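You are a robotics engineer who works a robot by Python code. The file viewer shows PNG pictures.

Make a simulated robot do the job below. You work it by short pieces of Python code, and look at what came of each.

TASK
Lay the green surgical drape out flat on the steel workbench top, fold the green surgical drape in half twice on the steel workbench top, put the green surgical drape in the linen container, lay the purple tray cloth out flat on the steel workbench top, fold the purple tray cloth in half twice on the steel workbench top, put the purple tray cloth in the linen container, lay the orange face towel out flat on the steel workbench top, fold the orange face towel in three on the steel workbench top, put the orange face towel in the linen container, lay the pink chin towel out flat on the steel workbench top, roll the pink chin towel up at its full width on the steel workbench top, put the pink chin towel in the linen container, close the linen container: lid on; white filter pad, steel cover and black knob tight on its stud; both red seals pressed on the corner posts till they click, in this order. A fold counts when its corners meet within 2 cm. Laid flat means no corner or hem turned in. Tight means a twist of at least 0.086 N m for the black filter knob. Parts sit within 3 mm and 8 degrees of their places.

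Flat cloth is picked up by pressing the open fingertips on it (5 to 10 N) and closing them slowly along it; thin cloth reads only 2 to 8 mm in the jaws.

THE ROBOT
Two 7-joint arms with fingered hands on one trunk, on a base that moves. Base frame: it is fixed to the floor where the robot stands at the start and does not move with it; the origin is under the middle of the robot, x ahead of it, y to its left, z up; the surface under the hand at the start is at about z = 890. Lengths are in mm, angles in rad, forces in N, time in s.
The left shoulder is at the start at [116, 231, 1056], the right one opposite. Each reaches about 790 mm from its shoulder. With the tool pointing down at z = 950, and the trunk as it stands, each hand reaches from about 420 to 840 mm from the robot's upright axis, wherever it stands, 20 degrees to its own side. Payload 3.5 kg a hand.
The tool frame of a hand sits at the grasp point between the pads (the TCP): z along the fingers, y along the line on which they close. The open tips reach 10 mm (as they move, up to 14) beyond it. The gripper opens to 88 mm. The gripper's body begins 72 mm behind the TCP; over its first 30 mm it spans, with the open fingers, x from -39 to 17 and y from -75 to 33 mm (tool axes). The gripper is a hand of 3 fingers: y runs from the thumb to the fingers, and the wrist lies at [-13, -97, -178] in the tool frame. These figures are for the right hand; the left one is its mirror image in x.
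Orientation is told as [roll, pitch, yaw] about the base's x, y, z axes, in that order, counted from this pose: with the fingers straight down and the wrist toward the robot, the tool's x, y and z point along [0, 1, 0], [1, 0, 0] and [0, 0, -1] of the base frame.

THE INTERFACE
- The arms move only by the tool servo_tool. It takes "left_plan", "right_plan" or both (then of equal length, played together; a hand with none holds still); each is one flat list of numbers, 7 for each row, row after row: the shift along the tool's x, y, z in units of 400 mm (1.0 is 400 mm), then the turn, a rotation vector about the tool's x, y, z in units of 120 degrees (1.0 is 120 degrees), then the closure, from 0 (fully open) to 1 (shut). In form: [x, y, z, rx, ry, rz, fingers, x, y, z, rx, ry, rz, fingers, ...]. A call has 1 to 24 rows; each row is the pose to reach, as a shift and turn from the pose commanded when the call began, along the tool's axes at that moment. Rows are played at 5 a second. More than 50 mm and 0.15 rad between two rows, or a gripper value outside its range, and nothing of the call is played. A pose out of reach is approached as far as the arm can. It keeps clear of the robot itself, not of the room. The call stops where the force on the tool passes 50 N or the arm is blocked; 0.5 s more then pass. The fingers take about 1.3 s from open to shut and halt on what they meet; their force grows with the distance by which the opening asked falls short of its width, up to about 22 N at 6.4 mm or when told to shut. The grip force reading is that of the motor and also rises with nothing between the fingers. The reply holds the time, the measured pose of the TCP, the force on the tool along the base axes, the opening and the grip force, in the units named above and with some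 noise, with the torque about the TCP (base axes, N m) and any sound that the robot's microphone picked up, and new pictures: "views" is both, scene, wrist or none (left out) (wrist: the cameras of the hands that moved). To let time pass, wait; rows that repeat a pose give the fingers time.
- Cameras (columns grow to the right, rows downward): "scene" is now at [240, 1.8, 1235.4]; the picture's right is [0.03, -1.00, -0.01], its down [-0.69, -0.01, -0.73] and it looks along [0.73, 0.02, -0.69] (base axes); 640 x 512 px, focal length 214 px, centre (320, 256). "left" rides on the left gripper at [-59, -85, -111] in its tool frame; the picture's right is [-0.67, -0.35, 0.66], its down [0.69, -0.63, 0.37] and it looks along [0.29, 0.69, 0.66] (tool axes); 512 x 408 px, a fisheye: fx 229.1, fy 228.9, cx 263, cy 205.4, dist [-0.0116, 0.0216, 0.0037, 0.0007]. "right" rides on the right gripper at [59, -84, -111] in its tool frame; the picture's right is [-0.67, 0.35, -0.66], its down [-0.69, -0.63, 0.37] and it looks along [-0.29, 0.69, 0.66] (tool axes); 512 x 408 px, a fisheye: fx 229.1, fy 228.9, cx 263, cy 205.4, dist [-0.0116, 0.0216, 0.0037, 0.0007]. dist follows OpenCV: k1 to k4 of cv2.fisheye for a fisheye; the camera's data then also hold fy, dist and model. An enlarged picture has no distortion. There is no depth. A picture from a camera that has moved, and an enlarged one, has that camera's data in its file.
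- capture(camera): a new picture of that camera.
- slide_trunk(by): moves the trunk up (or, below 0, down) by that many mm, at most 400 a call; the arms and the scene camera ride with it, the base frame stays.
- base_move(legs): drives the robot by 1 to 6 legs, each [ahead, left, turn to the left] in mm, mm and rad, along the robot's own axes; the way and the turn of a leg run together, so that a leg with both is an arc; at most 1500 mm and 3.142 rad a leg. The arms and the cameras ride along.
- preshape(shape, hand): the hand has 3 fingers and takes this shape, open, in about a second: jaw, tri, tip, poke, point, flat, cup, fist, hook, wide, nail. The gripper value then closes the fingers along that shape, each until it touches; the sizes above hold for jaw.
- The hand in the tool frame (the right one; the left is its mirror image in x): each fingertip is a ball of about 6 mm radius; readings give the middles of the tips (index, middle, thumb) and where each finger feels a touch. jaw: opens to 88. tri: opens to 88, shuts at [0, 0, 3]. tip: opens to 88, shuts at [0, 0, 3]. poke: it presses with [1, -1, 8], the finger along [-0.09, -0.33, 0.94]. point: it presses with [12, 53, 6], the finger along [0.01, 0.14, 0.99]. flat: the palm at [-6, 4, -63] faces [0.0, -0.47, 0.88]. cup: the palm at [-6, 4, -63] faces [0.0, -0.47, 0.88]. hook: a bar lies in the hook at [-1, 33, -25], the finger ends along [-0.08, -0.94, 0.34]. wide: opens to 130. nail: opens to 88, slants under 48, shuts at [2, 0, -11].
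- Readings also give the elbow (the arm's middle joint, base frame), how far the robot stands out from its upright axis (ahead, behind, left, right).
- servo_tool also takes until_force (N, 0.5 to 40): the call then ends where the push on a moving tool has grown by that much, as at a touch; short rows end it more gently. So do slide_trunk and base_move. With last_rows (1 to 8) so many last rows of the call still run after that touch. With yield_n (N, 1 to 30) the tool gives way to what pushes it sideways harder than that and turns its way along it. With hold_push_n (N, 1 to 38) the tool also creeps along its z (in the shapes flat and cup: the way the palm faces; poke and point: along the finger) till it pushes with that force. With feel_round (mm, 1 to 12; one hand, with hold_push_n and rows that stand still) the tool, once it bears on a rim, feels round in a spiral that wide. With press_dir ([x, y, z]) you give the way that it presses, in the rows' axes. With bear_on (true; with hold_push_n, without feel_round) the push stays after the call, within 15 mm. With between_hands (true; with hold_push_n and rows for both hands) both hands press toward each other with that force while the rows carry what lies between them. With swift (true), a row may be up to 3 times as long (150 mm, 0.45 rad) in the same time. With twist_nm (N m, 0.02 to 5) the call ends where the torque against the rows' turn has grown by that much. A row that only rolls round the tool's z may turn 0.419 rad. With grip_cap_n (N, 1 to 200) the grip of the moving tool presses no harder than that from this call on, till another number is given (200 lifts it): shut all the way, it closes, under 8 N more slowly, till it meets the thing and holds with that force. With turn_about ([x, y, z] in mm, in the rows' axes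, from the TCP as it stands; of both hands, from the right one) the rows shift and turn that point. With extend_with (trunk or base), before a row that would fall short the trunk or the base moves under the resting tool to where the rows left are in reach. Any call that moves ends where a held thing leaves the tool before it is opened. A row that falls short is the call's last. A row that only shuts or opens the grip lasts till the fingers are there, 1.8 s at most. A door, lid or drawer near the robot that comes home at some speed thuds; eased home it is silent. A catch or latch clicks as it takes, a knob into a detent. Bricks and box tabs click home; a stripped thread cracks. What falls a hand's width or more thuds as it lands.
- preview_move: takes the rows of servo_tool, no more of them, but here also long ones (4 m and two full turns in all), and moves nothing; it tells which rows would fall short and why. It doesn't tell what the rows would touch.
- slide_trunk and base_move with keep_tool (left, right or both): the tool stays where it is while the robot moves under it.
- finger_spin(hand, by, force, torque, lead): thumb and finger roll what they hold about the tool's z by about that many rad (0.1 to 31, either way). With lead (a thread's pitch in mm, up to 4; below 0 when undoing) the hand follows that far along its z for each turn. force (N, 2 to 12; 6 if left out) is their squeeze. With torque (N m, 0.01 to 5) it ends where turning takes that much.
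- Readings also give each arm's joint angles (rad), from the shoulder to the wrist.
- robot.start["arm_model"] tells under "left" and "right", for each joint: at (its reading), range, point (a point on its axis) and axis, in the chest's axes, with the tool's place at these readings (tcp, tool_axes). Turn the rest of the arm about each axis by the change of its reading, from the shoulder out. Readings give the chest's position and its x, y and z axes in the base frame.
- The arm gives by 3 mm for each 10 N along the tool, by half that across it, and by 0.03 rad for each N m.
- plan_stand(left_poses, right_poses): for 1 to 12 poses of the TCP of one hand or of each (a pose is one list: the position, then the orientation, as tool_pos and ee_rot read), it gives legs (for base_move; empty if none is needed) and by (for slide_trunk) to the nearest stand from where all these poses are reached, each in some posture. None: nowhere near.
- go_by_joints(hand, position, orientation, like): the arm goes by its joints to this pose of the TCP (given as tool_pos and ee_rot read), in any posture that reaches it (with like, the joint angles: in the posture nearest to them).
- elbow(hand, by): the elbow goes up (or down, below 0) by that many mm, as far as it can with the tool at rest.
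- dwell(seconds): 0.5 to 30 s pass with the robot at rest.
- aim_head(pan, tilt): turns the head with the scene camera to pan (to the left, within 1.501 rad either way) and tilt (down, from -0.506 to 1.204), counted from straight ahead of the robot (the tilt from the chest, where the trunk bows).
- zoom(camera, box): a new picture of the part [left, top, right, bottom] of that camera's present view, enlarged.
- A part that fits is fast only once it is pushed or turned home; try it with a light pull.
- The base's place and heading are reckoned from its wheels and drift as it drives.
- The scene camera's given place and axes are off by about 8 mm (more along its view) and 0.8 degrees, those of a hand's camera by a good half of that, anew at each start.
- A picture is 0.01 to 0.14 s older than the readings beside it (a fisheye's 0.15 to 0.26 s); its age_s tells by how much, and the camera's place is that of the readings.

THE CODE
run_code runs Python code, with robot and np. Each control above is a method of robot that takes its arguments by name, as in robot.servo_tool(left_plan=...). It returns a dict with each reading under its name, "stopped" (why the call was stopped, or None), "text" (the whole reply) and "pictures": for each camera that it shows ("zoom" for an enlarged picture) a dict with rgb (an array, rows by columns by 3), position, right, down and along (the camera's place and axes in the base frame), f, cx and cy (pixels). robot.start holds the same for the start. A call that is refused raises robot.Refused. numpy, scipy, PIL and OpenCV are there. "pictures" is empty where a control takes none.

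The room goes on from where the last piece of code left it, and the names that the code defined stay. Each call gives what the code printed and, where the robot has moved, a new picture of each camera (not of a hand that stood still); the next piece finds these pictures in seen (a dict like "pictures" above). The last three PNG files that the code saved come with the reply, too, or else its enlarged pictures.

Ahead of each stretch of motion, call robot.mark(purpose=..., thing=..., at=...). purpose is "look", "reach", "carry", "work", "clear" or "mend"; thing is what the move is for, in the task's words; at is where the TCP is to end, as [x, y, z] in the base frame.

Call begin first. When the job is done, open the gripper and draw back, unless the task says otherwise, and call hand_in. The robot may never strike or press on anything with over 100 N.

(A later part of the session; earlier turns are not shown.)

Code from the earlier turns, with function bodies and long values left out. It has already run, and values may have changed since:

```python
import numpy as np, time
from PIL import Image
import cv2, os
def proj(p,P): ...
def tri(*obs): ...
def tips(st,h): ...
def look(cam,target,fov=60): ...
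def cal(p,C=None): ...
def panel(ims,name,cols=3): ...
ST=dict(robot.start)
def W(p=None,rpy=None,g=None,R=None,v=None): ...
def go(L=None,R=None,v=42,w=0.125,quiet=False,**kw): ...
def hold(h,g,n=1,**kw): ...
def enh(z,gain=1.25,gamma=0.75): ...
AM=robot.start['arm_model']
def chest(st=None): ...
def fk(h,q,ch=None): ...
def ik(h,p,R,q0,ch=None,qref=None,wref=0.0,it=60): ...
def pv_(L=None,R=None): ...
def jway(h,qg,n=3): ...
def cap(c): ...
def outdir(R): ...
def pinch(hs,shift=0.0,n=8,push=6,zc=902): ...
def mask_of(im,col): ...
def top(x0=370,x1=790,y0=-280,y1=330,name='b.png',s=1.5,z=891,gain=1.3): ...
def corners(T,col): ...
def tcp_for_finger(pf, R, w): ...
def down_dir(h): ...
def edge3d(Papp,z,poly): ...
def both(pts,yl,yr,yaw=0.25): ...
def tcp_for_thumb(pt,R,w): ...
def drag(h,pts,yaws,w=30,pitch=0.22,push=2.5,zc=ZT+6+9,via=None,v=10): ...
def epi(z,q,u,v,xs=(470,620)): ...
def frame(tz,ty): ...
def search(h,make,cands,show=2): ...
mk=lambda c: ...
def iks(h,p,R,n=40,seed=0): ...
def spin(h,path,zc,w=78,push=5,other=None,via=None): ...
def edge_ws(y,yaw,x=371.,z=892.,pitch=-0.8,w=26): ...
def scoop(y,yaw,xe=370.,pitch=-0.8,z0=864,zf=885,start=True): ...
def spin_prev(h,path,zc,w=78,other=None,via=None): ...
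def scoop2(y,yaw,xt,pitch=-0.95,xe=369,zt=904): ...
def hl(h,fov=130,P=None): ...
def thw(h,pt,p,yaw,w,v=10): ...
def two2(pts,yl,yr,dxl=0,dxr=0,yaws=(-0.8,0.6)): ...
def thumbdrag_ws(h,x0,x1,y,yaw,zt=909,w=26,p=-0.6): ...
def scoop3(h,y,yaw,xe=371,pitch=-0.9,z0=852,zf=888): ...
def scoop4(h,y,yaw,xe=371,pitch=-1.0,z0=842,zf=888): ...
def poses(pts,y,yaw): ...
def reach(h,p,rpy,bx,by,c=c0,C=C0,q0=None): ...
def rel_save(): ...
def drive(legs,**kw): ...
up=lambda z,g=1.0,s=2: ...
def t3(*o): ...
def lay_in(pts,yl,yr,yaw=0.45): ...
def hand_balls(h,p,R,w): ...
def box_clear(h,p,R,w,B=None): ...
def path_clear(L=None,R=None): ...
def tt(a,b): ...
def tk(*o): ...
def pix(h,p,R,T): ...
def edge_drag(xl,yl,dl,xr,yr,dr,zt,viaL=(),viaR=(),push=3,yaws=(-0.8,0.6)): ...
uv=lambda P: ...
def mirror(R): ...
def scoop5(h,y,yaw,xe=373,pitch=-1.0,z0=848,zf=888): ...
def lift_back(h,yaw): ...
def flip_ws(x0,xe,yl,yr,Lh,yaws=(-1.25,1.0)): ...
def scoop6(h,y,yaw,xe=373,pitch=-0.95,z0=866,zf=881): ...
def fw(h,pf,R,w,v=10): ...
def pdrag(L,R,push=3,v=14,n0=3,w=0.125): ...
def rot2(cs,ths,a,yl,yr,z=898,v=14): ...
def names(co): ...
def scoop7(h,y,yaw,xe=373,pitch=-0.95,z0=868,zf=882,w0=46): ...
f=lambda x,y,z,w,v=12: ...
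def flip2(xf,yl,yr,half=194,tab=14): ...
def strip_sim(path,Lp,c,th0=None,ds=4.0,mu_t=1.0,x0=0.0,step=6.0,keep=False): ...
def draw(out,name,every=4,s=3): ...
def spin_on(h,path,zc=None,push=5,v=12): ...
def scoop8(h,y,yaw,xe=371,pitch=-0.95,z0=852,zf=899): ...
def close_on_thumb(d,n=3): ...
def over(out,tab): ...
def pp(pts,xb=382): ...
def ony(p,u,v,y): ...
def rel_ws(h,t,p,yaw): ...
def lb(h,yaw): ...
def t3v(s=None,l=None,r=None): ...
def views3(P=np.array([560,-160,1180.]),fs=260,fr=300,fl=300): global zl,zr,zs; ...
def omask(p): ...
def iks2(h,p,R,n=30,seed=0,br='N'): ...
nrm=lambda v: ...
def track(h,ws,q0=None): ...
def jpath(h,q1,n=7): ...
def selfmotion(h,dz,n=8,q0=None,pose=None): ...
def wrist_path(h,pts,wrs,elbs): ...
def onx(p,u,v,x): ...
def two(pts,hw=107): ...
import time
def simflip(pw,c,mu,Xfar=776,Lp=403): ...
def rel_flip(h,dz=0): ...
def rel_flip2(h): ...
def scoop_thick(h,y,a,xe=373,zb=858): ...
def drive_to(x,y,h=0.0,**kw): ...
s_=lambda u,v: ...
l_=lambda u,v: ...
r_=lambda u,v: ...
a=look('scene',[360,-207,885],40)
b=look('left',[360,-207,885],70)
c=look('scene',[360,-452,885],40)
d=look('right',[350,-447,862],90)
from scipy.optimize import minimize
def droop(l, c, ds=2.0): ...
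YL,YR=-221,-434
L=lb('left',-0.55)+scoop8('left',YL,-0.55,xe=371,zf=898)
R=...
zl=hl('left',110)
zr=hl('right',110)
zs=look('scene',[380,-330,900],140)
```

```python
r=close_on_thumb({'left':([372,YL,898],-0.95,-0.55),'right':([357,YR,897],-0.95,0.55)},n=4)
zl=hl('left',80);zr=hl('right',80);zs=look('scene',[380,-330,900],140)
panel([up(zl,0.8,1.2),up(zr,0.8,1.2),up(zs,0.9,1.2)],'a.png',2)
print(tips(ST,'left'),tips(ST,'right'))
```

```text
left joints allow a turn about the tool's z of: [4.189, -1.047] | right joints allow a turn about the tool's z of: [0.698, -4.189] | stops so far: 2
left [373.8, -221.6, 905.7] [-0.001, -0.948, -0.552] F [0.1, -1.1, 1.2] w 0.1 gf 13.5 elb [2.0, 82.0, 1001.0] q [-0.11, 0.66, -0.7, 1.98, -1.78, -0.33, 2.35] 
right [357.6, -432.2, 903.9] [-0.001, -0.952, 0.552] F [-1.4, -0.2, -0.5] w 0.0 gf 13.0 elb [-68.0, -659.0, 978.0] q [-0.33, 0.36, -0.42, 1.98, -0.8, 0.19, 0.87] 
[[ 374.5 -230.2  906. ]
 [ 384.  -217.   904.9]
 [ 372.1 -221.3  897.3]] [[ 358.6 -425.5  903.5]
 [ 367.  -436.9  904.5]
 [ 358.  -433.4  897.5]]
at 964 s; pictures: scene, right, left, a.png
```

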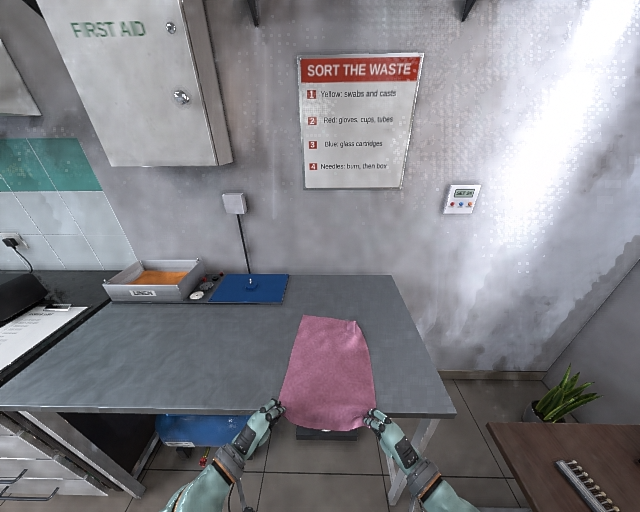

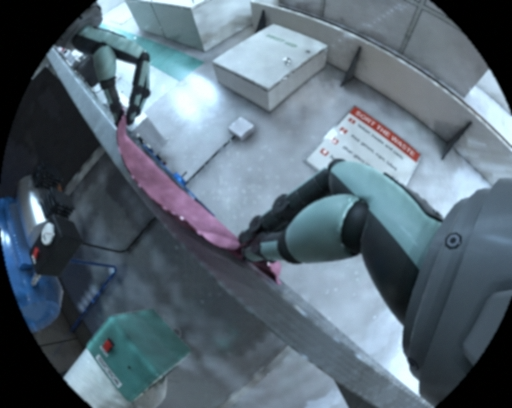

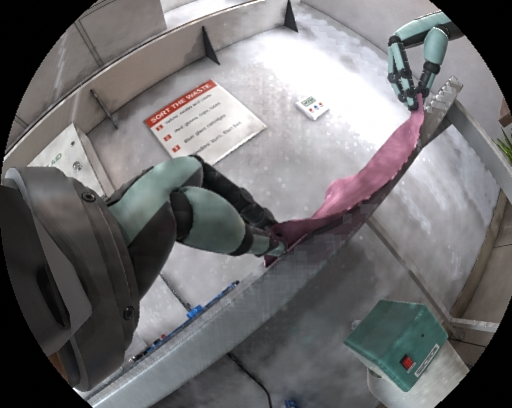

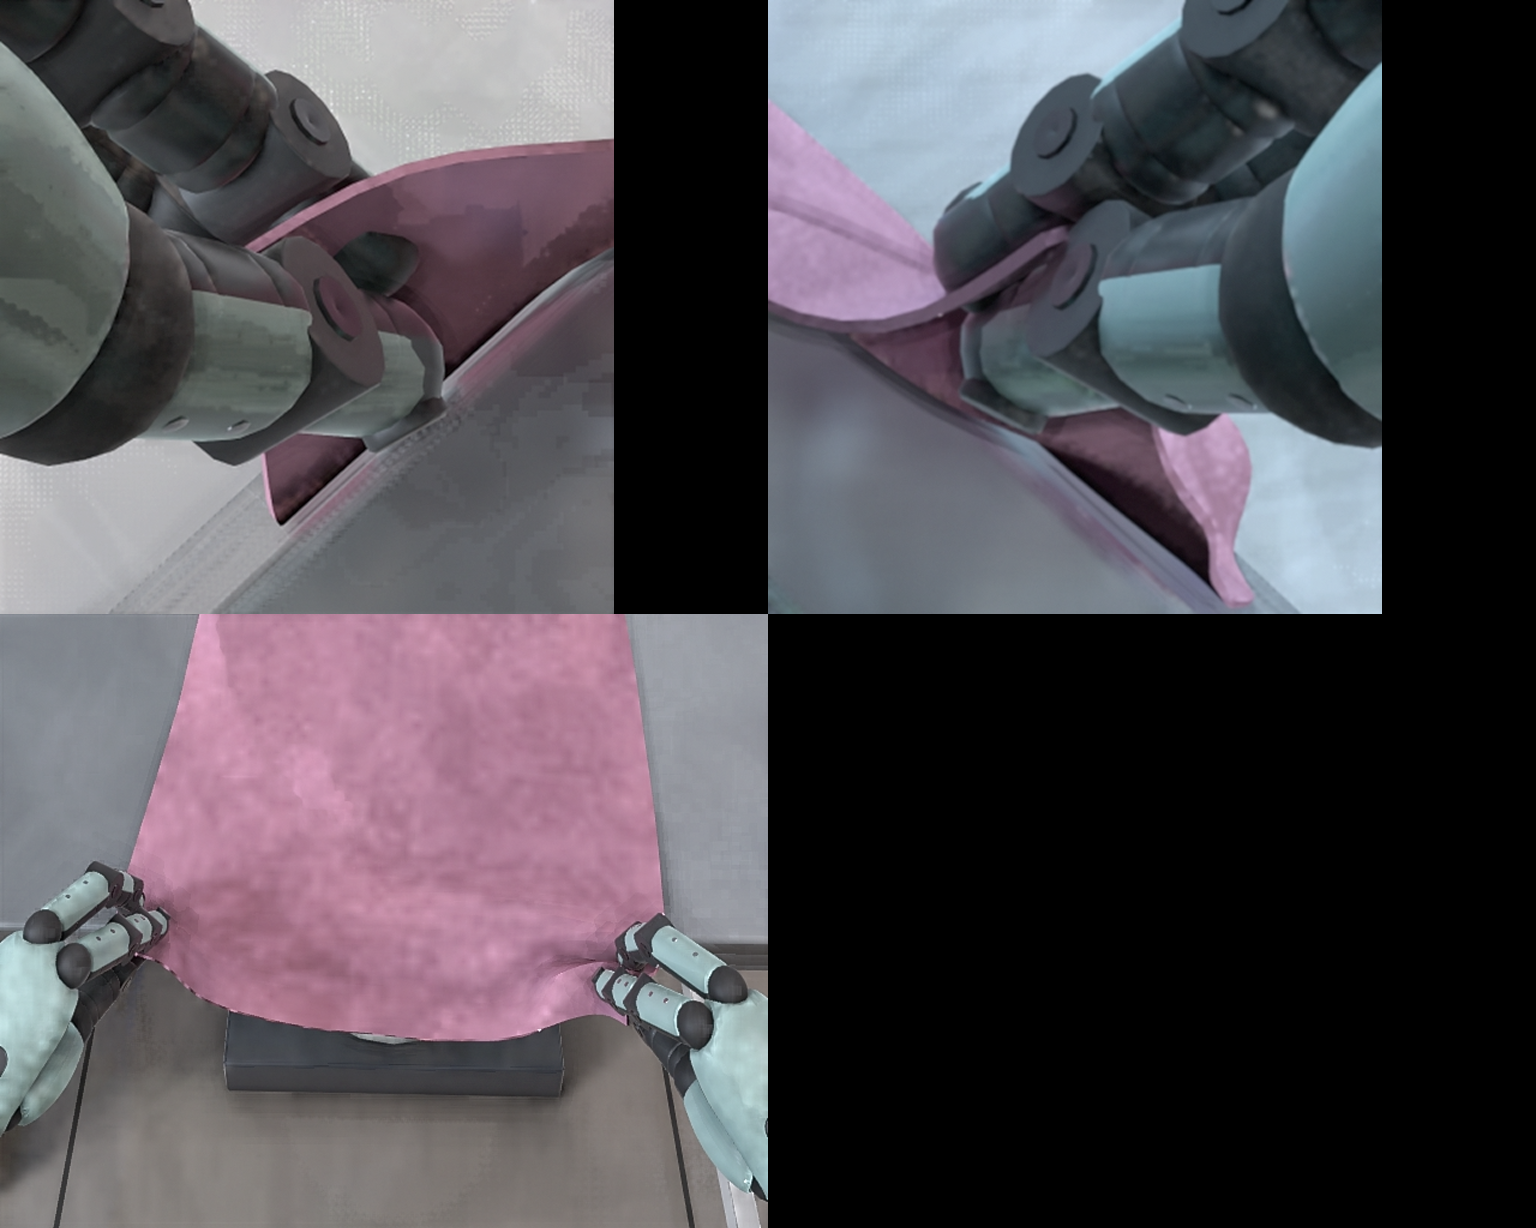

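```python
L,R=two([(382,-327,952,-.95,.53),(430,-327,1062,-.95,.5),(520,-327,1187,-1.0,.45),(640,-327,1256,-1.06,.4),(775,-327,1258,-1.12,.35)],hw=106)
R[0]['p']=R[0]['p']+[-8,0,0]
for X in(L,R):
    X[0]['v']=18
    for a in X[1:]: a['v']=32
    X[-1]['v']=22
print(pv_(L,R))
for h,x in(('left',L),('right',R)):
    t=track(h,x)
    for a in t[::4]+[t[-1]]: print(h,a)
```

```text
(True, 23, 'every row is in reach')
left ([-0.06, 0.7, -0.76, 1.99, -1.6, -0.4, 2.24], np.float64(0.0), [15.0, 93.0, 1007.0])
left ([0.04, 0.77, -0.69, 2.24, -0.73, -0.48, 1.52], np.float64(0.0), [47.0, 110.0, 1022.0])
left ([0.35, 0.8, -0.56, 2.32, -0.01, -0.76, 1.21], np.float64(0.0), [137.0, 111.0, 1051.0])
left ([0.67, 0.73, -0.45, 2.11, 0.31, -0.84, 1.06], np.float64(0.0), [221.0, 81.0, 1088.0])
left ([0.95, 0.64, -0.48, 1.65, 0.31, -0.62, 0.94], np.float64(0.0), [281.0, 38.0, 1133.0])
left ([1.14, 0.51, -0.52, 1.14, 0.17, -0.29, 0.86], np.float64(0.0), [317.0, -15.0, 1168.0])
left ([1.22, 0.45, -0.52, 0.92, 0.11, -0.15, 0.83], np.float64(0.0), [328.0, -39.0, 1185.0])
right ([-0.31, 0.38, -0.44, 2.0, -0.75, 0.14, 0.87], np.float64(0.0), [-63.0, -667.0, 977.0])
right ([-0.09, 0.6, -0.54, 2.23, -0.44, -0.31, 1.01], np.float64(0.0), [5.0, -726.0, 994.0])
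right ([0.28, 0.68, -0.47, 2.31, 0.1, -0.72, 0.97], np.float64(0.0), [119.0, -742.0, 1023.0])
right ([0.63, 0.65, -0.38, 2.11, 0.37, -0.85, 0.92], np.float64(0.0), [214.0, -719.0, 1067.0])
right ([0.92, 0.59, -0.42, 1.65, 0.35, -0.63, 0.83], np.float64(0.0), [280.0, -683.0, 1121.0])
right ([1.13, 0.49, -0.48, 1.13, 0.22, -0.29, 0.76], np.float64(0.0), [316.0, -636.0, 1164.0])
right ([1.22, 0.43, -0.5, 0.92, 0.17, -0.15, 0.74], np.float64(0.0), [327.0, -613.0, 1184.0])
at 964 s; pictures: scene
```

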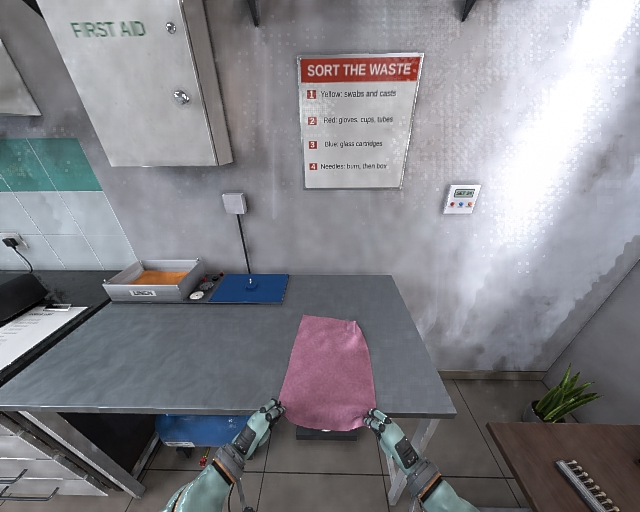

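```python
L,R=two([(382,-327,952,-.95,.53),(430,-327,1062,-.92,.5),(520,-327,1187,-.88,.48),(640,-327,1256,-.85,.45),(770,-327,1258,-.85,.42)],hw=106)
R[0]['p']=R[0]['p']+[-8,0,0]
for X in(L,R):
    X[0]['v']=18
    for a in X[1:]: a['v']=32
    X[-1]['v']=22
print(pv_(L,R))
robot.mark(purpose='work',thing='pink chin towel',at=[418,-433,908])
r=go(L,R)
views3(np.array([780,-327,1060.]),fs=200,fr=300,fl=300)
```

```text
(True, 23, 'every row is in reach')
left joints allow a turn about the tool's z of: [0.0, -1.571] | right joints allow a turn about the tool's z of: [1.571, 0.0] | stops so far: 2
left [768.7, -219.4, 1259.2] [-0.006, -0.854, -0.417] F [-0.2, -0.8, -0.6] w 0.1 gf 13.2 elb [333.0, 2.0, 1282.0] q [1.52, 0.72, -1.18, 0.98, 0.87, -0.24, 0.81] 
right [767.7, -433.6, 1258.8] [0.001, -0.856, 0.422] F [-0.9, -0.2, 1.1] w 0.0 gf 13.0 elb [334.0, -652.0, 1256.0] q [1.44, 0.67, -0.97, 0.98, 0.94, -0.33, 0.6]
at 970 s; pictures: scene, right, left, a.png, b.png
```

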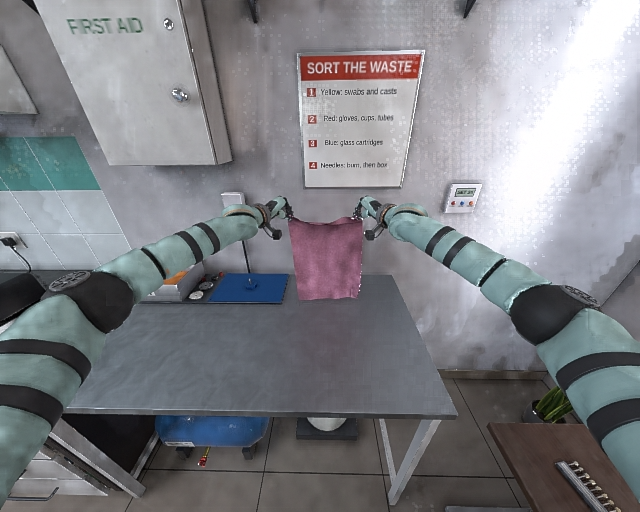

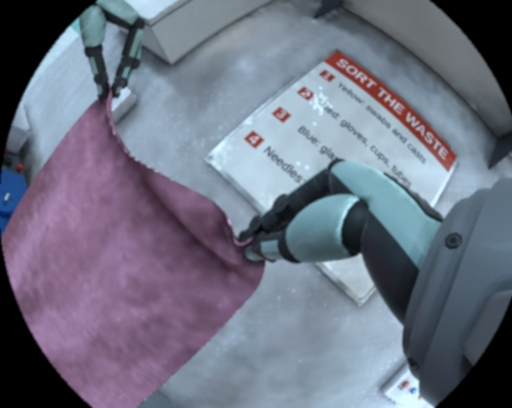

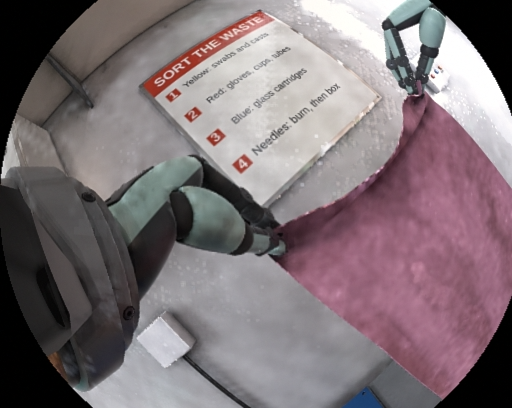

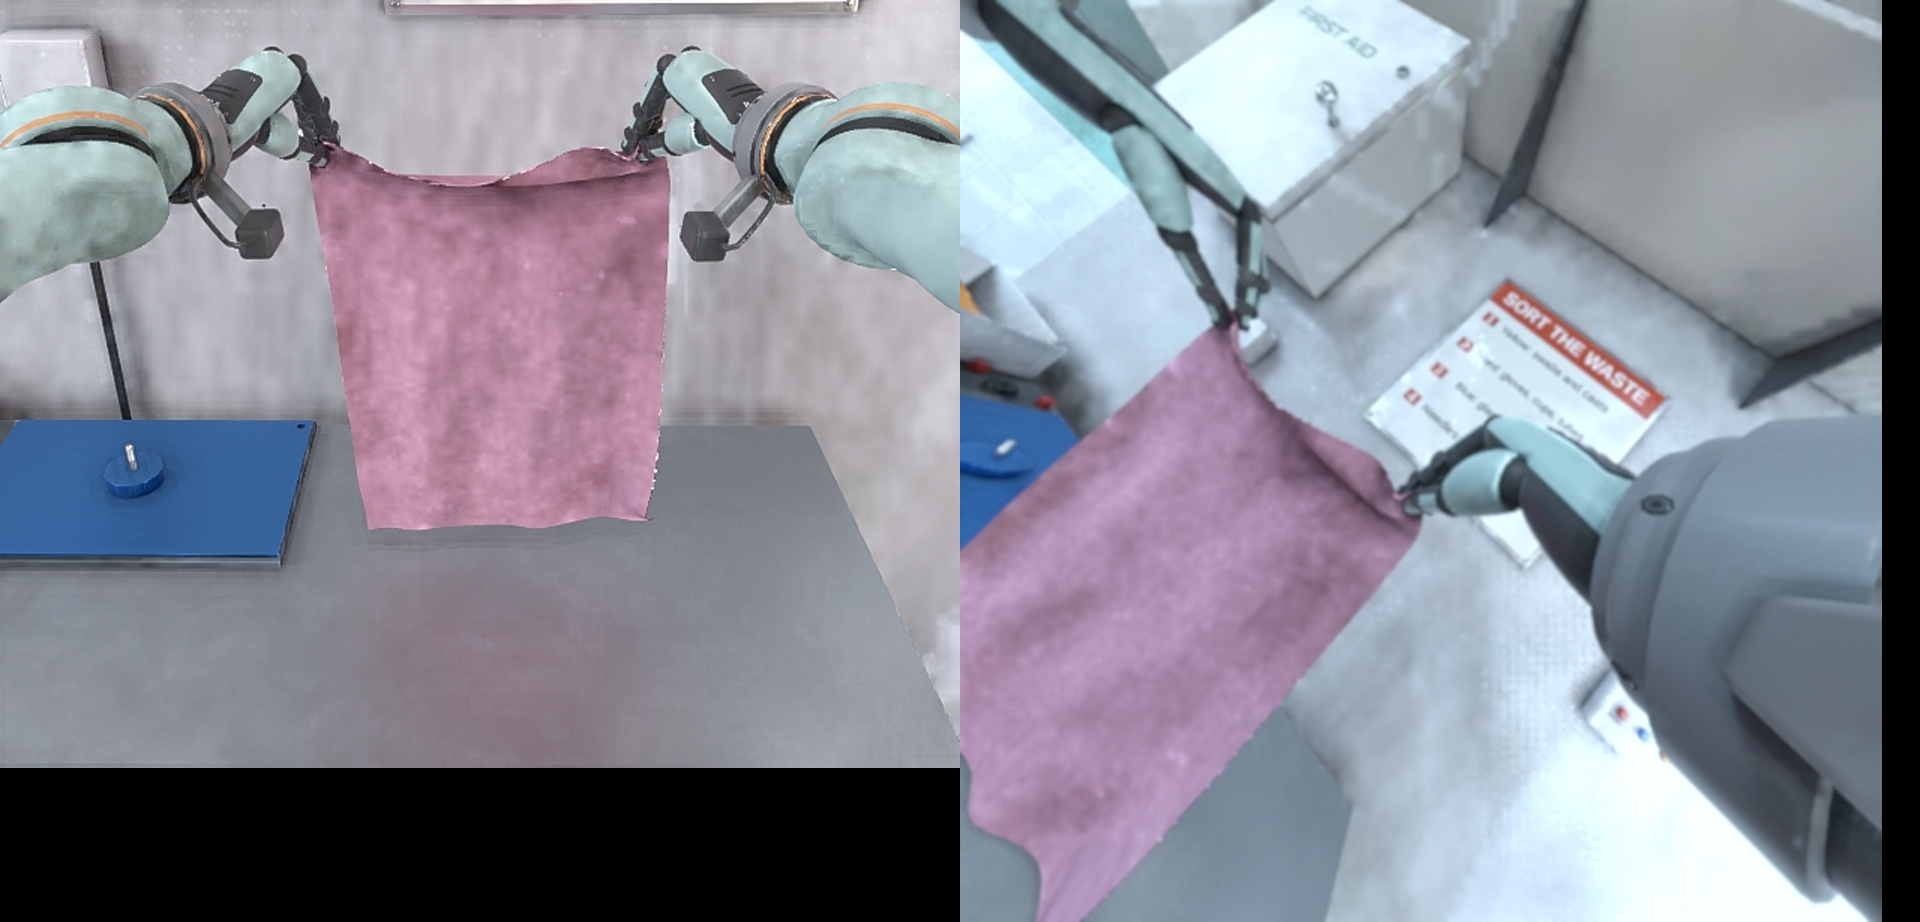

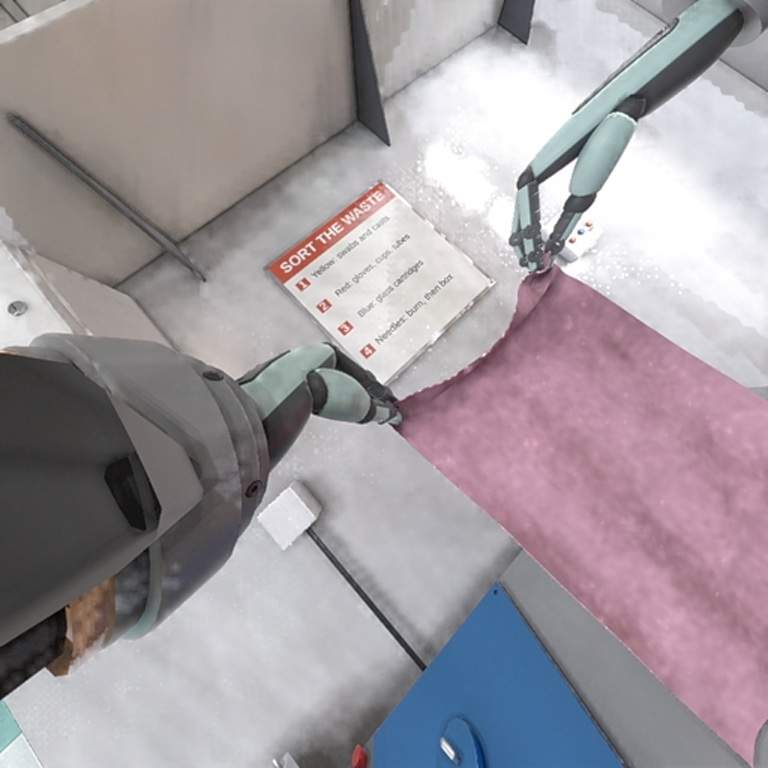

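```python
a=look('scene',[780,-440,920],36);b=look('right',[775,-430,920],80);c=look('scene',[780,-220,920],36);d=look('left',[780,-220,920],80)
panel([up(a,0.9,1.2),up(b,0.7,1.2),up(c,0.9,1.2),up(d,0.7,1.2)],'a.png',2)
```

```text
at 975 s; pictures: a.png
```

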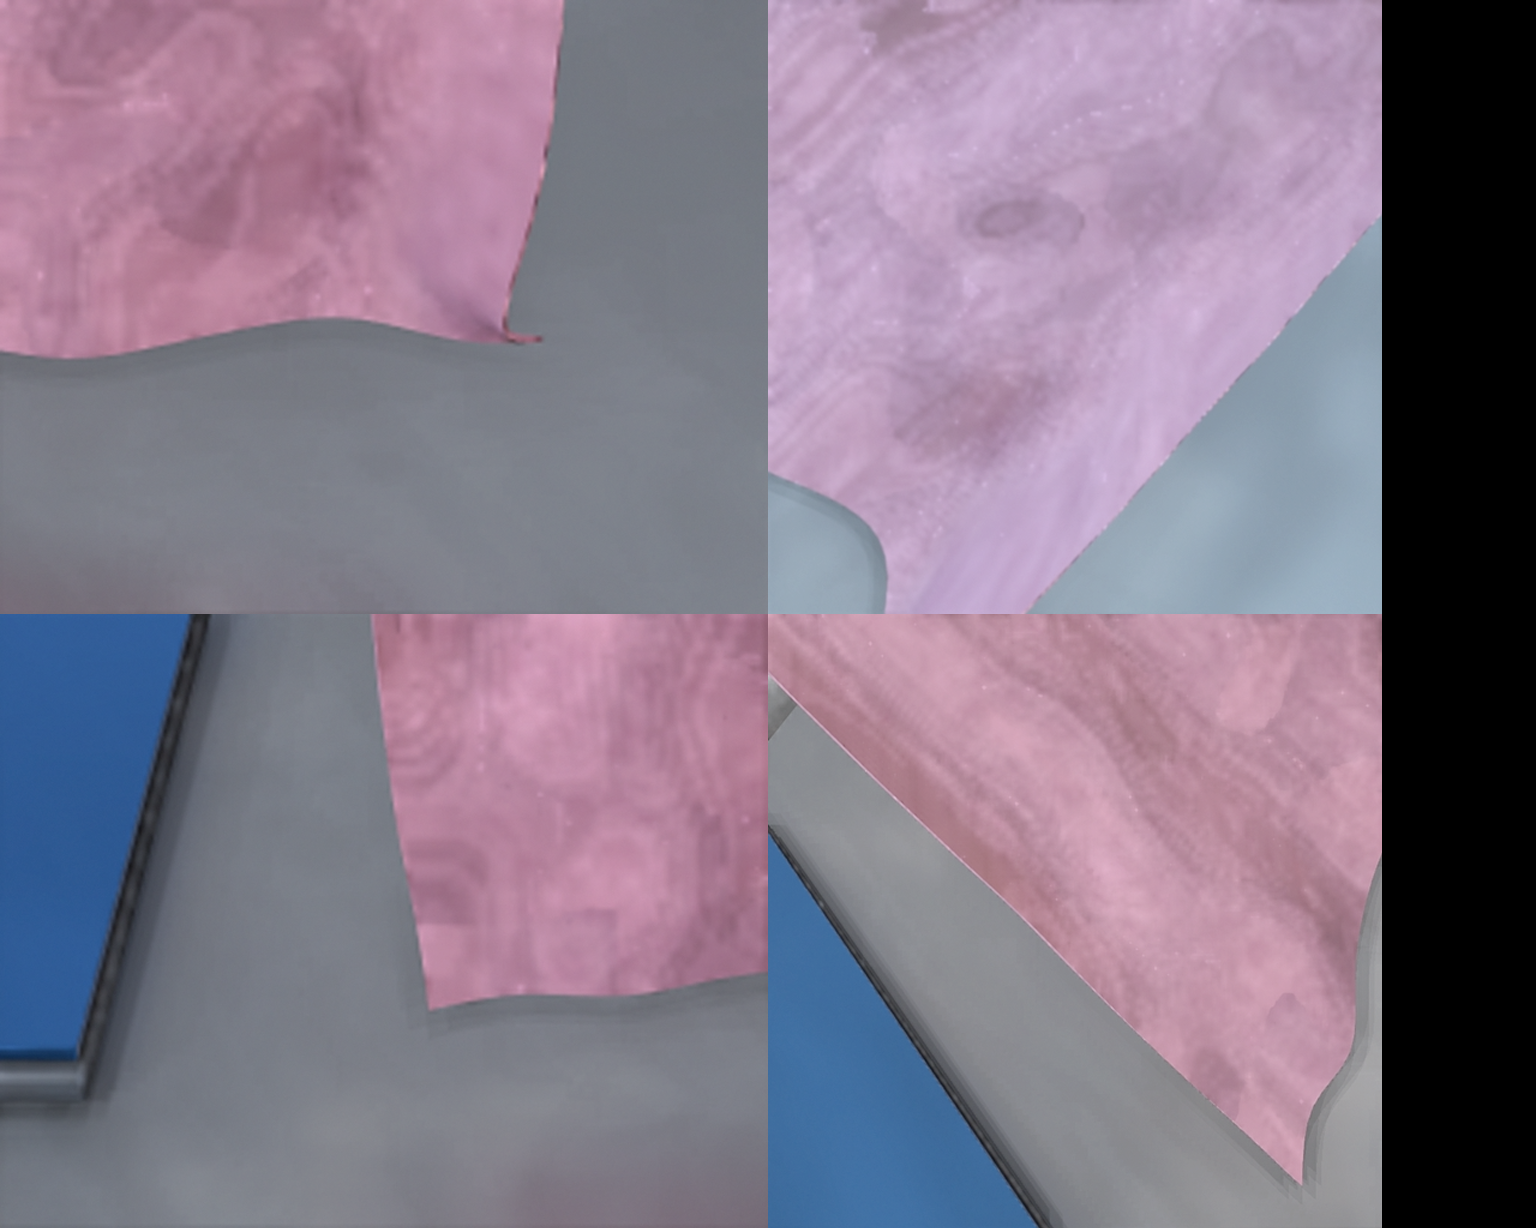

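```python
P=[(756,1240,-.85,.42,107),(716,1205,-.83,.44,108),(572,1062,-.78,.5,108.5),(468,962,-.74,.54,108.5),(431,920,-.72,.55,108.5),(414,907,-.72,.55,108.5)]
L=[W([x,-327+hw,z_],[0,p,-a],v=26) for x,z_,p,a,hw in P];R=[W([x,-327-hw,z_],[0,p,a],v=26) for x,z_,p,a,hw in P]
for X in(L,R):
    X[0]['v']=14;X[1]['v']=20;X[4]['v']=16;X[5]['v']=10
print(pv_(L,R))
r=go(L,R)
T=top(370,820,-540,-130,name='b.png',s=2);corners(T,'pink')
zl=hl('left',110);zr=hl('right',110);panel([up(zl,0.8,1.2),up(zr,0.8,1.2)],'a.png',2)
```

```text
(True, 25, 'every row is in reach')
left joints allow a turn about the tool's z of: [4.538, -1.047] | right joints allow a turn about the tool's z of: [0.873, -4.538] | stops so far: 2
left [413.4, -218.3, 907.0] [-0.002, -0.727, -0.55] F [-0.6, 0.2, 0.0] w 0.1 gf 12.5 elb [52.0, 91.0, 1008.0] q [0.04, 0.69, -0.68, 2.02, -0.34, -0.36, 1.07] 
right [412.1, -435.7, 908.2] [0.005, -0.726, 0.553] F [-1.0, 0.4, 2.1] w 0.0 gf 13.1 elb [40.0, -732.0, 995.0] q [0.0, 0.62, -0.61, 2.03, -0.13, -0.33, 0.79] 
{'NL': [418.0, -204.0], 'NR': [407.0, -439.0], 'FL': [745.0, -226.0], 'FR': [738.0, -466.0]} area 80496
at 985 s; pictures: scene, right, left, b.png, a.png
```

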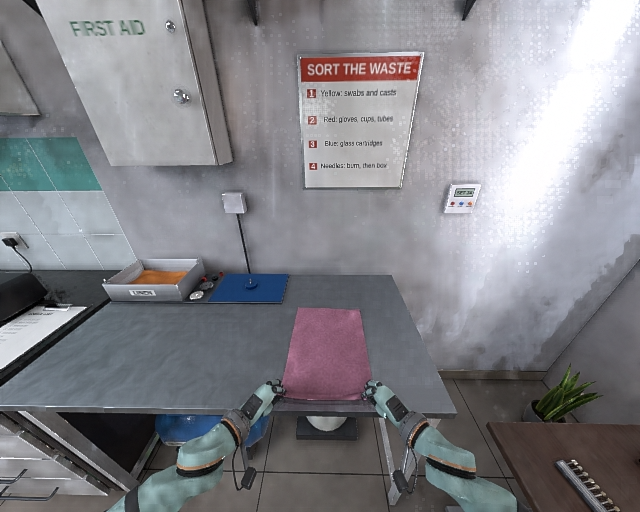

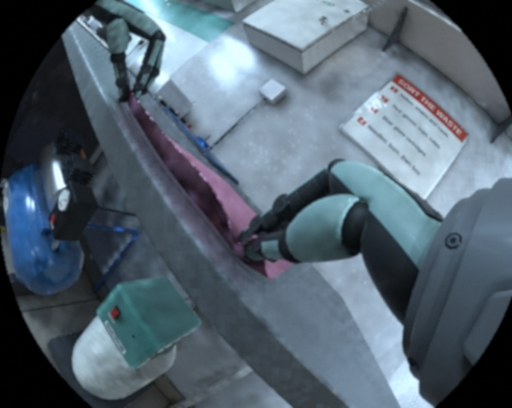

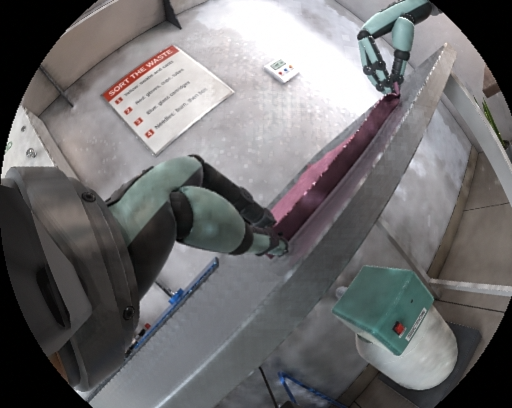

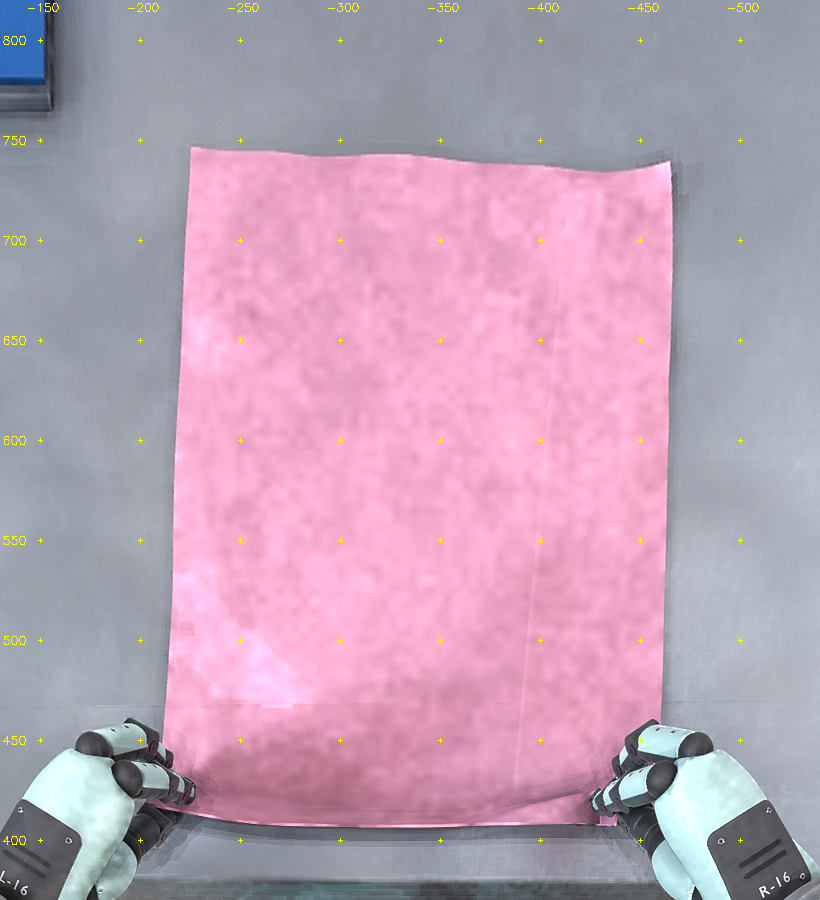

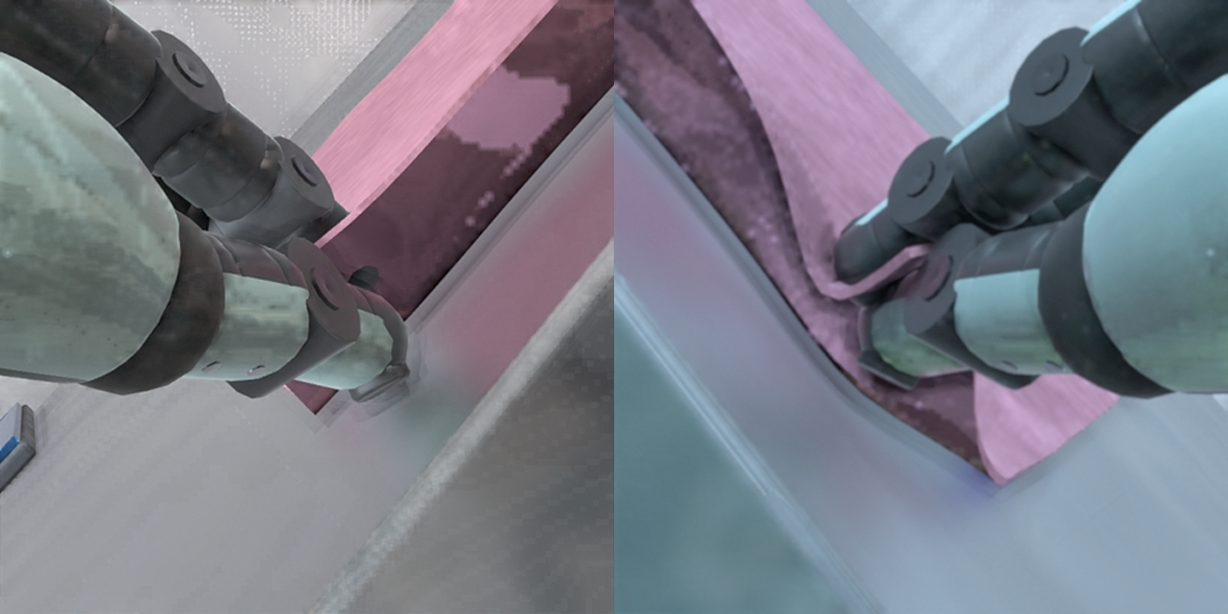

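```python
tl,tr=tips(ST,'left')[2],tips(ST,'right')[2];print(tl,tr)
L=rel_ws('left',tl,-0.72,-0.55);R=rel_ws('right',tr,-0.72,0.55)
for X,h,t,s,a in((L,'left',tl,1,-0.55),(R,'right',tr,-1,0.55)):
    X[2]=thw(h,t+[-18,14*s,0],-0.72,a,28,10);X[3]=thw(h,t+[-36,32*s,2],-0.72,a,30,16);X[4]=thw(h,t+[-42,42*s,24],-0.72,a,30,24)
print(pv_(L,R))
robot.mark(purpose='clear',thing='pink chin towel',at=[float(v) for v in R[-1]['p']])
r=go(L,R)
T=top(350,800,-540,-130,name='b.png',s=2);corners(T,'pink')
zl=look('left',[400,-230,893],110);zr=look('right',[395,-430,893],110);panel([up(zl,0.8,1.3),up(zr,0.8,1.3)],'a.png',2)
```

```text
[ 411.3 -217.5  900.4] [ 412.7 -436.6  905.3]
(True, 8, 'every row is in reach')
left joints allow a turn about the tool's z of: [4.363, -1.222] | right joints allow a turn about the tool's z of: [1.047, -4.538] | stops so far: 2
left [382.1, -182.6, 938.8] [-0.001, -0.727, -0.552] F [-0.2, -0.3, 0.1] w 29.4 gf 0.0 elb [22.0, 129.0, 1036.0] q [-0.07, 0.85, -0.6, 2.21, -0.28, -0.38, 1.09] 
right [382.6, -471.8, 945.1] [0.007, -0.726, 0.553] F [0.4, 0.5, -0.4] w 30.4 gf 0.1 elb [14.0, -773.0, 1030.0] q [-0.09, 0.79, -0.55, 2.22, -0.08, -0.37, 0.86] 
{'NL': [392.0, -208.0], 'NR': [384.0, -451.0], 'FL': [746.0, -227.0], 'FR': [738.0, -466.0]} area 86827
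at 988 s; pictures: scene, right, left, b.png, a.png
```

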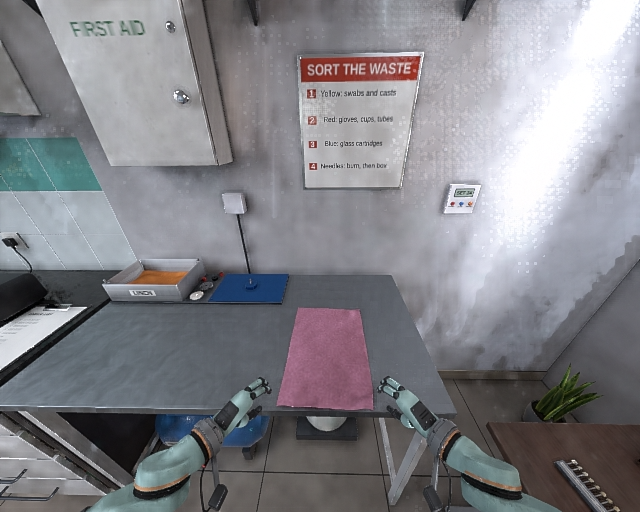

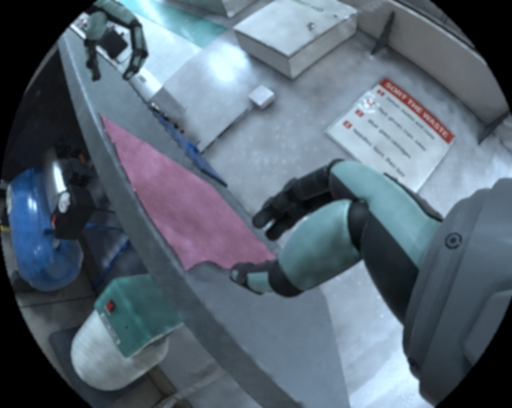

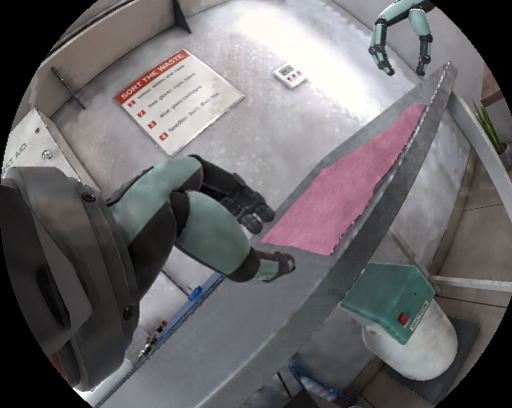

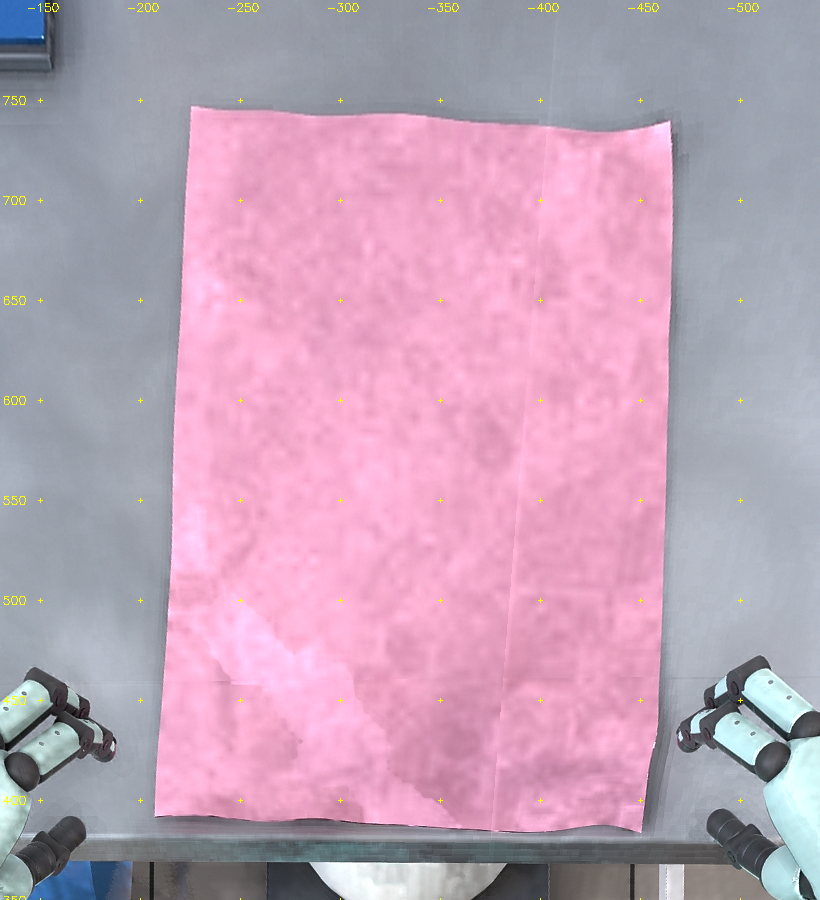

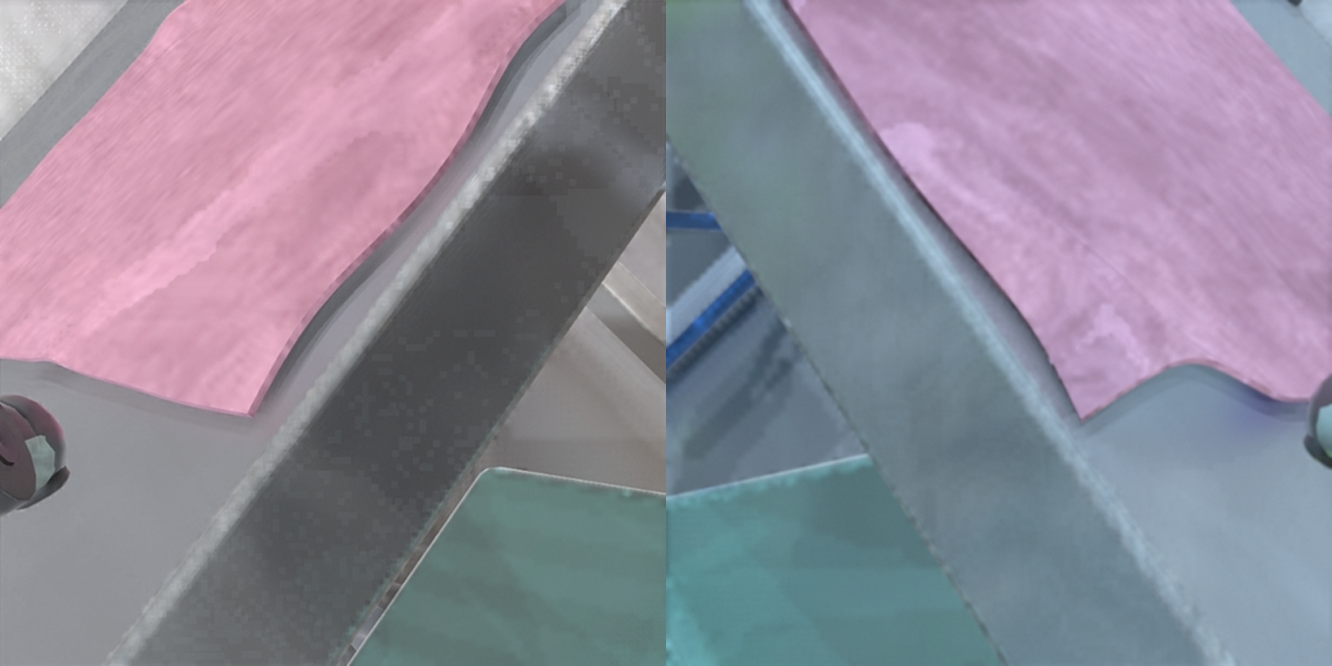

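```python
import scipy.linalg as sla
class Cloth2:
    def __init__(s,x0=0.,L=354,ds=5.,c=19,t=2.2,mt=0.35,mc=0.9,mf=1.2,xe=-1e9,yld=None):
        s.N=int(round(L/ds))+1;s.ds=L/(s.N-1);s.B=c**3;s.t=t;s.mt,s.mc,s.mf=mt,mc,mf;s.xe=xe
        s.X=np.stack([x0+np.arange(s.N)*s.ds,np.full(s.N,t/2)],1);s.th0=np.zeros(s.N-2);s.yld=yld
        s.ks=6000.;s.kc=900.;s.caps=np.zeros((0,6));s.fr=None;s.log=[]
        I,J=np.meshgrid(np.arange(s.N),np.arange(s.N-1),indexing='ij');s.ok=(I<J-1)|(I>J+2)
    def copy(s):
        import copy;o=copy.copy(s);o.X=s.X.copy();o.th0=s.th0.copy();o.log=list(s.log);return o
    def contacts(s,X,caps):
        N=s.N;rows=[];pen=[];mu=[];tan=[];ob=[]
        def add(idx,wts,n,p,m,o):
            k_=len(p)
            if not k_: return
            A=np.zeros((k_,N,2));T=np.zeros((k_,N,2));tt=np.stack([-n[:,1],n[:,0]],1);r=np.arange(k_)
            for i,w in zip(idx,wts): A[r,i]+=w[:,None]*n;T[r,i]+=w[:,None]*tt
            rows.append(A.reshape(k_,-1));tan.append(T.reshape(k_,-1));pen.append(p);mu.append(np.full(k_,m));ob.append(np.c_[o,tt])
        q=np.stack([np.maximum(X[:,0],s.xe+3),np.minimum(X[:,1],-3)],1);d=X-q;dn=np.linalg.norm(d,axis=1)+1e-9;p=3+s.t/2-dn;i=np.nonzero(p>0)[0]
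        add([i],[np.ones(len(i))],d[i]/dn[i,None],p[i],s.mt,np.full((len(i),2),-1.))
        for ci,(ax,az,bx,bz,ra,rb) in enumerate(caps):
            a=np.array([ax,az]);e=np.array([bx-ax,bz-az]);u=np.clip((X-a)@e/(e@e+1e-9),0,1);d=X-a-u[:,None]*e;dn=np.linalg.norm(d,axis=1)+1e-9
            p=ra+(rb-ra)*u+s.t/2-dn;i=np.nonzero(p>0)[0];add([i],[np.ones(len(i))],d[i]/dn[i,None],p[i],s.mf,np.c_[np.full(len(i),ci),u[i]])
        E=np.diff(X,axis=0);D=X[:,None]-X[None,:-1];u=np.clip((D*E).sum(2)/(E*E).sum(1),0,1);d=D-u[...,None]*E;dn=np.sqrt((d*d).sum(2))+1e-9
        i,j=np.nonzero(s.ok&(dn<s.t));uu=u[i,j]
        add([i,j,j+1],[np.ones(len(i)),uu-1,-uu],d[i,j]/dn[i,j,None],(s.t-dn[i,j]),s.mc,np.full((len(i),2),-1.))
        if not rows: return np.zeros((0,2*N)),np.zeros(0),np.zeros((0,2*N)),np.zeros(0),np.zeros((0,4))
        return np.vstack(rows),np.concatenate(pen),np.vstack(tan),np.concatenate(mu),np.vstack(ob)
    def step(s,caps,it=14,damp=1.0):
        caps=np.array(caps,float).reshape(-1,6);N=s.N;X0=s.X.copy();X=s.X.copy();c0=s.caps if s.caps.shape==caps.shape else caps
        r=np.arange(N-1);r2=np.arange(N-2)
        for n_ in range(it):
            E=np.diff(X,axis=0);l=np.linalg.norm(E,axis=1);e=E/l[:,None];nn=np.stack([-e[:,1],e[:,0]],1)/l[:,None]
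            Js=np.zeros((N-1,N,2));Js[r,r]=-e;Js[r,r+1]=e;Js=Js.reshape(N-1,-1)
            Ja=np.zeros((N-1,N,2));Ja[r,r]=-nn;Ja[r,r+1]=nn;Ja=Ja.reshape(N-1,-1);Jb=np.diff(Ja,axis=0)
            th=np.arctan2(e[:-1,0]*e[1:,1]-e[:-1,1]*e[1:,0],(e[:-1]*e[1:]).sum(1));kb=s.B/s.ds
            A,p,T,mu,ob=s.contacts(X,caps);f=s.kc*p*(1+(p/0.8)**2);kf=s.kc*(1+3*(p/0.8)**2)
            dx=(X-X0).ravel();ten=s.ks*(l-s.ds)
            g=Js.T@ten+kb*Jb.T@(th-s.th0)-A.T@f+damp*dx;g[1::2]+=s.ds
            H=s.ks*Js.T@Js+kb*Jb.T@Jb+(A.T*kf)@A+(Ja.T*(np.maximum(ten,0)*l))@Ja+damp*np.eye(2*N)*2
            if n_ in(0,) and s.fr is not None: FT,FN,Fob=s.fr
            elif n_ in(0,4,8): FT,FN,Fob=T,mu*f,ob
            if len(FN):
                ci=Fob[:,0].astype(int);uo=np.zeros(len(FN));m=(ci>=0)&(ci<len(caps))
                if m.any():
                    dc=(caps-c0)[ci[m]];u_=Fob[m,1:2];uo[m]=((dc[:,0:2]*(1-u_)+dc[:,2:4]*u_)*Fob[m,2:4]).sum(1)
                sl=FT@dx-uo;wq=FN/np.sqrt(sl*sl+0.02**2);g+=FT.T@(wq*sl);H+=(FT.T*wq)@FT
            d=-sla.solve(H,g,assume_a='pos',check_finite=False).reshape(N,2);m=np.abs(d).max()
            X+=d*min(1,0.45/m)
        A,p,T,mu,ob=s.contacts(X,caps);f=s.kc*p*(1+(p/0.8)**2);s.fr=(T,mu*f,ob);s.X=X;s.caps=caps;s.th=th
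        s.fh=f[ob[:,0]>=0].sum() if len(f) else 0
        if s.yld: s.th0=np.clip(s.th0,th-s.yld*s.ds,th+s.yld*s.ds)
    def turns(s):
        E=np.diff(s.X,axis=0);a=np.unwrap(np.arctan2(E[::-1,1],E[::-1,0]));return round(float(-(a[-1]-a[0])/2/np.pi),2)
def hand2(tx,tz,fx,fz):
    """side view of the hand from the thumb ball and finger ball centres"""
    t=np.array([tx,tz]);f=np.array([fx,fz]);y=f-t;d=np.linalg.norm(y);y/=d;up_=np.array([-y[1],y[0]]);m=(t+f)/2;w=d-12.5
    a=m-y*(28+w/5)+up_*48;b=m+y*(30+w/3)+up_*38
    return [[*t,*a,6,9],[*f,*b,6,8]]
def run2(s,path,cur,step=0.8,mk=hand2,rec=True):
    for q in path:
        q=np.array(q,float);n=max(1,int(np.abs(q-cur).max()/step))
        for i in range(n): s.step(mk(*(cur+(q-cur)*(i+1)/n)))
        cur=q
        if rec: s.log.append((s.X.copy(),s.caps.copy(),s.turns(),round(s.fh)))
    return cur
def show2(log,name,cols=5,sc=3.2,wd=120,ht=75):
    ims=[]
    for n_,(X,caps,tn,fh) in enumerate(log):
        x0=X[:,0].min()-30;im=np.full((int(ht*sc),int(wd*sc),3),255,np.uint8);P=lambda p:np.stack([(p[...,0]-x0)*sc,(ht-12-p[...,1])*sc],-1).round().astype(np.int32)
        cv2.line(im,(0,int((ht-12)*sc)),(int(wd*sc),int((ht-12)*sc)),(150,150,150),1)
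        for c_ in caps:
            for u in np.linspace(0,1,14): cv2.circle(im,tuple(int(v) for v in P(c_[:2]*(1-u)+c_[2:4]*u)),int((c_[4]*(1-u)+c_[5]*u)*sc),(160,200,190),-1)
        cv2.polylines(im,[P(X)],False,(220,60,130),3);cv2.putText(im,f'{n_} t{tn} F{fh} x{X[:,0].min():.0f} e{X[-1,0]:.0f}',(4,14),0,0.5,(0,0,0),1);cv2.rectangle(im,(0,0),(im.shape[1]-1,im.shape[0]-1),(0,0,0),1);ims.append(im)
    panel(ims,name,cols)
s=Cloth2(x0=-22,xe=0);t0=time.time()
for i in range(25): s.step([])
print(s.X[:6].round(1),time.time()-t0)
print(AM['right']['range'])
```

```text
[[-17.6 -12.8]
 [-13.7  -9.6]
 [ -9.8  -6.5]
 [ -5.8  -3.5]
 [ -1.6  -0.9]
 [  3.    1. ]] 0.9855074882507324
[[-1.15192, 2.96706], [-0.40143, 2.56563], [-2.56563, 2.56563], [0.03491, 2.51327], [-2.86234, 2.86234], [-2.86234, 2.86234], [-3.00197, 3.00197]]
at 988 s; pictures: none, as the robot has not moved
```

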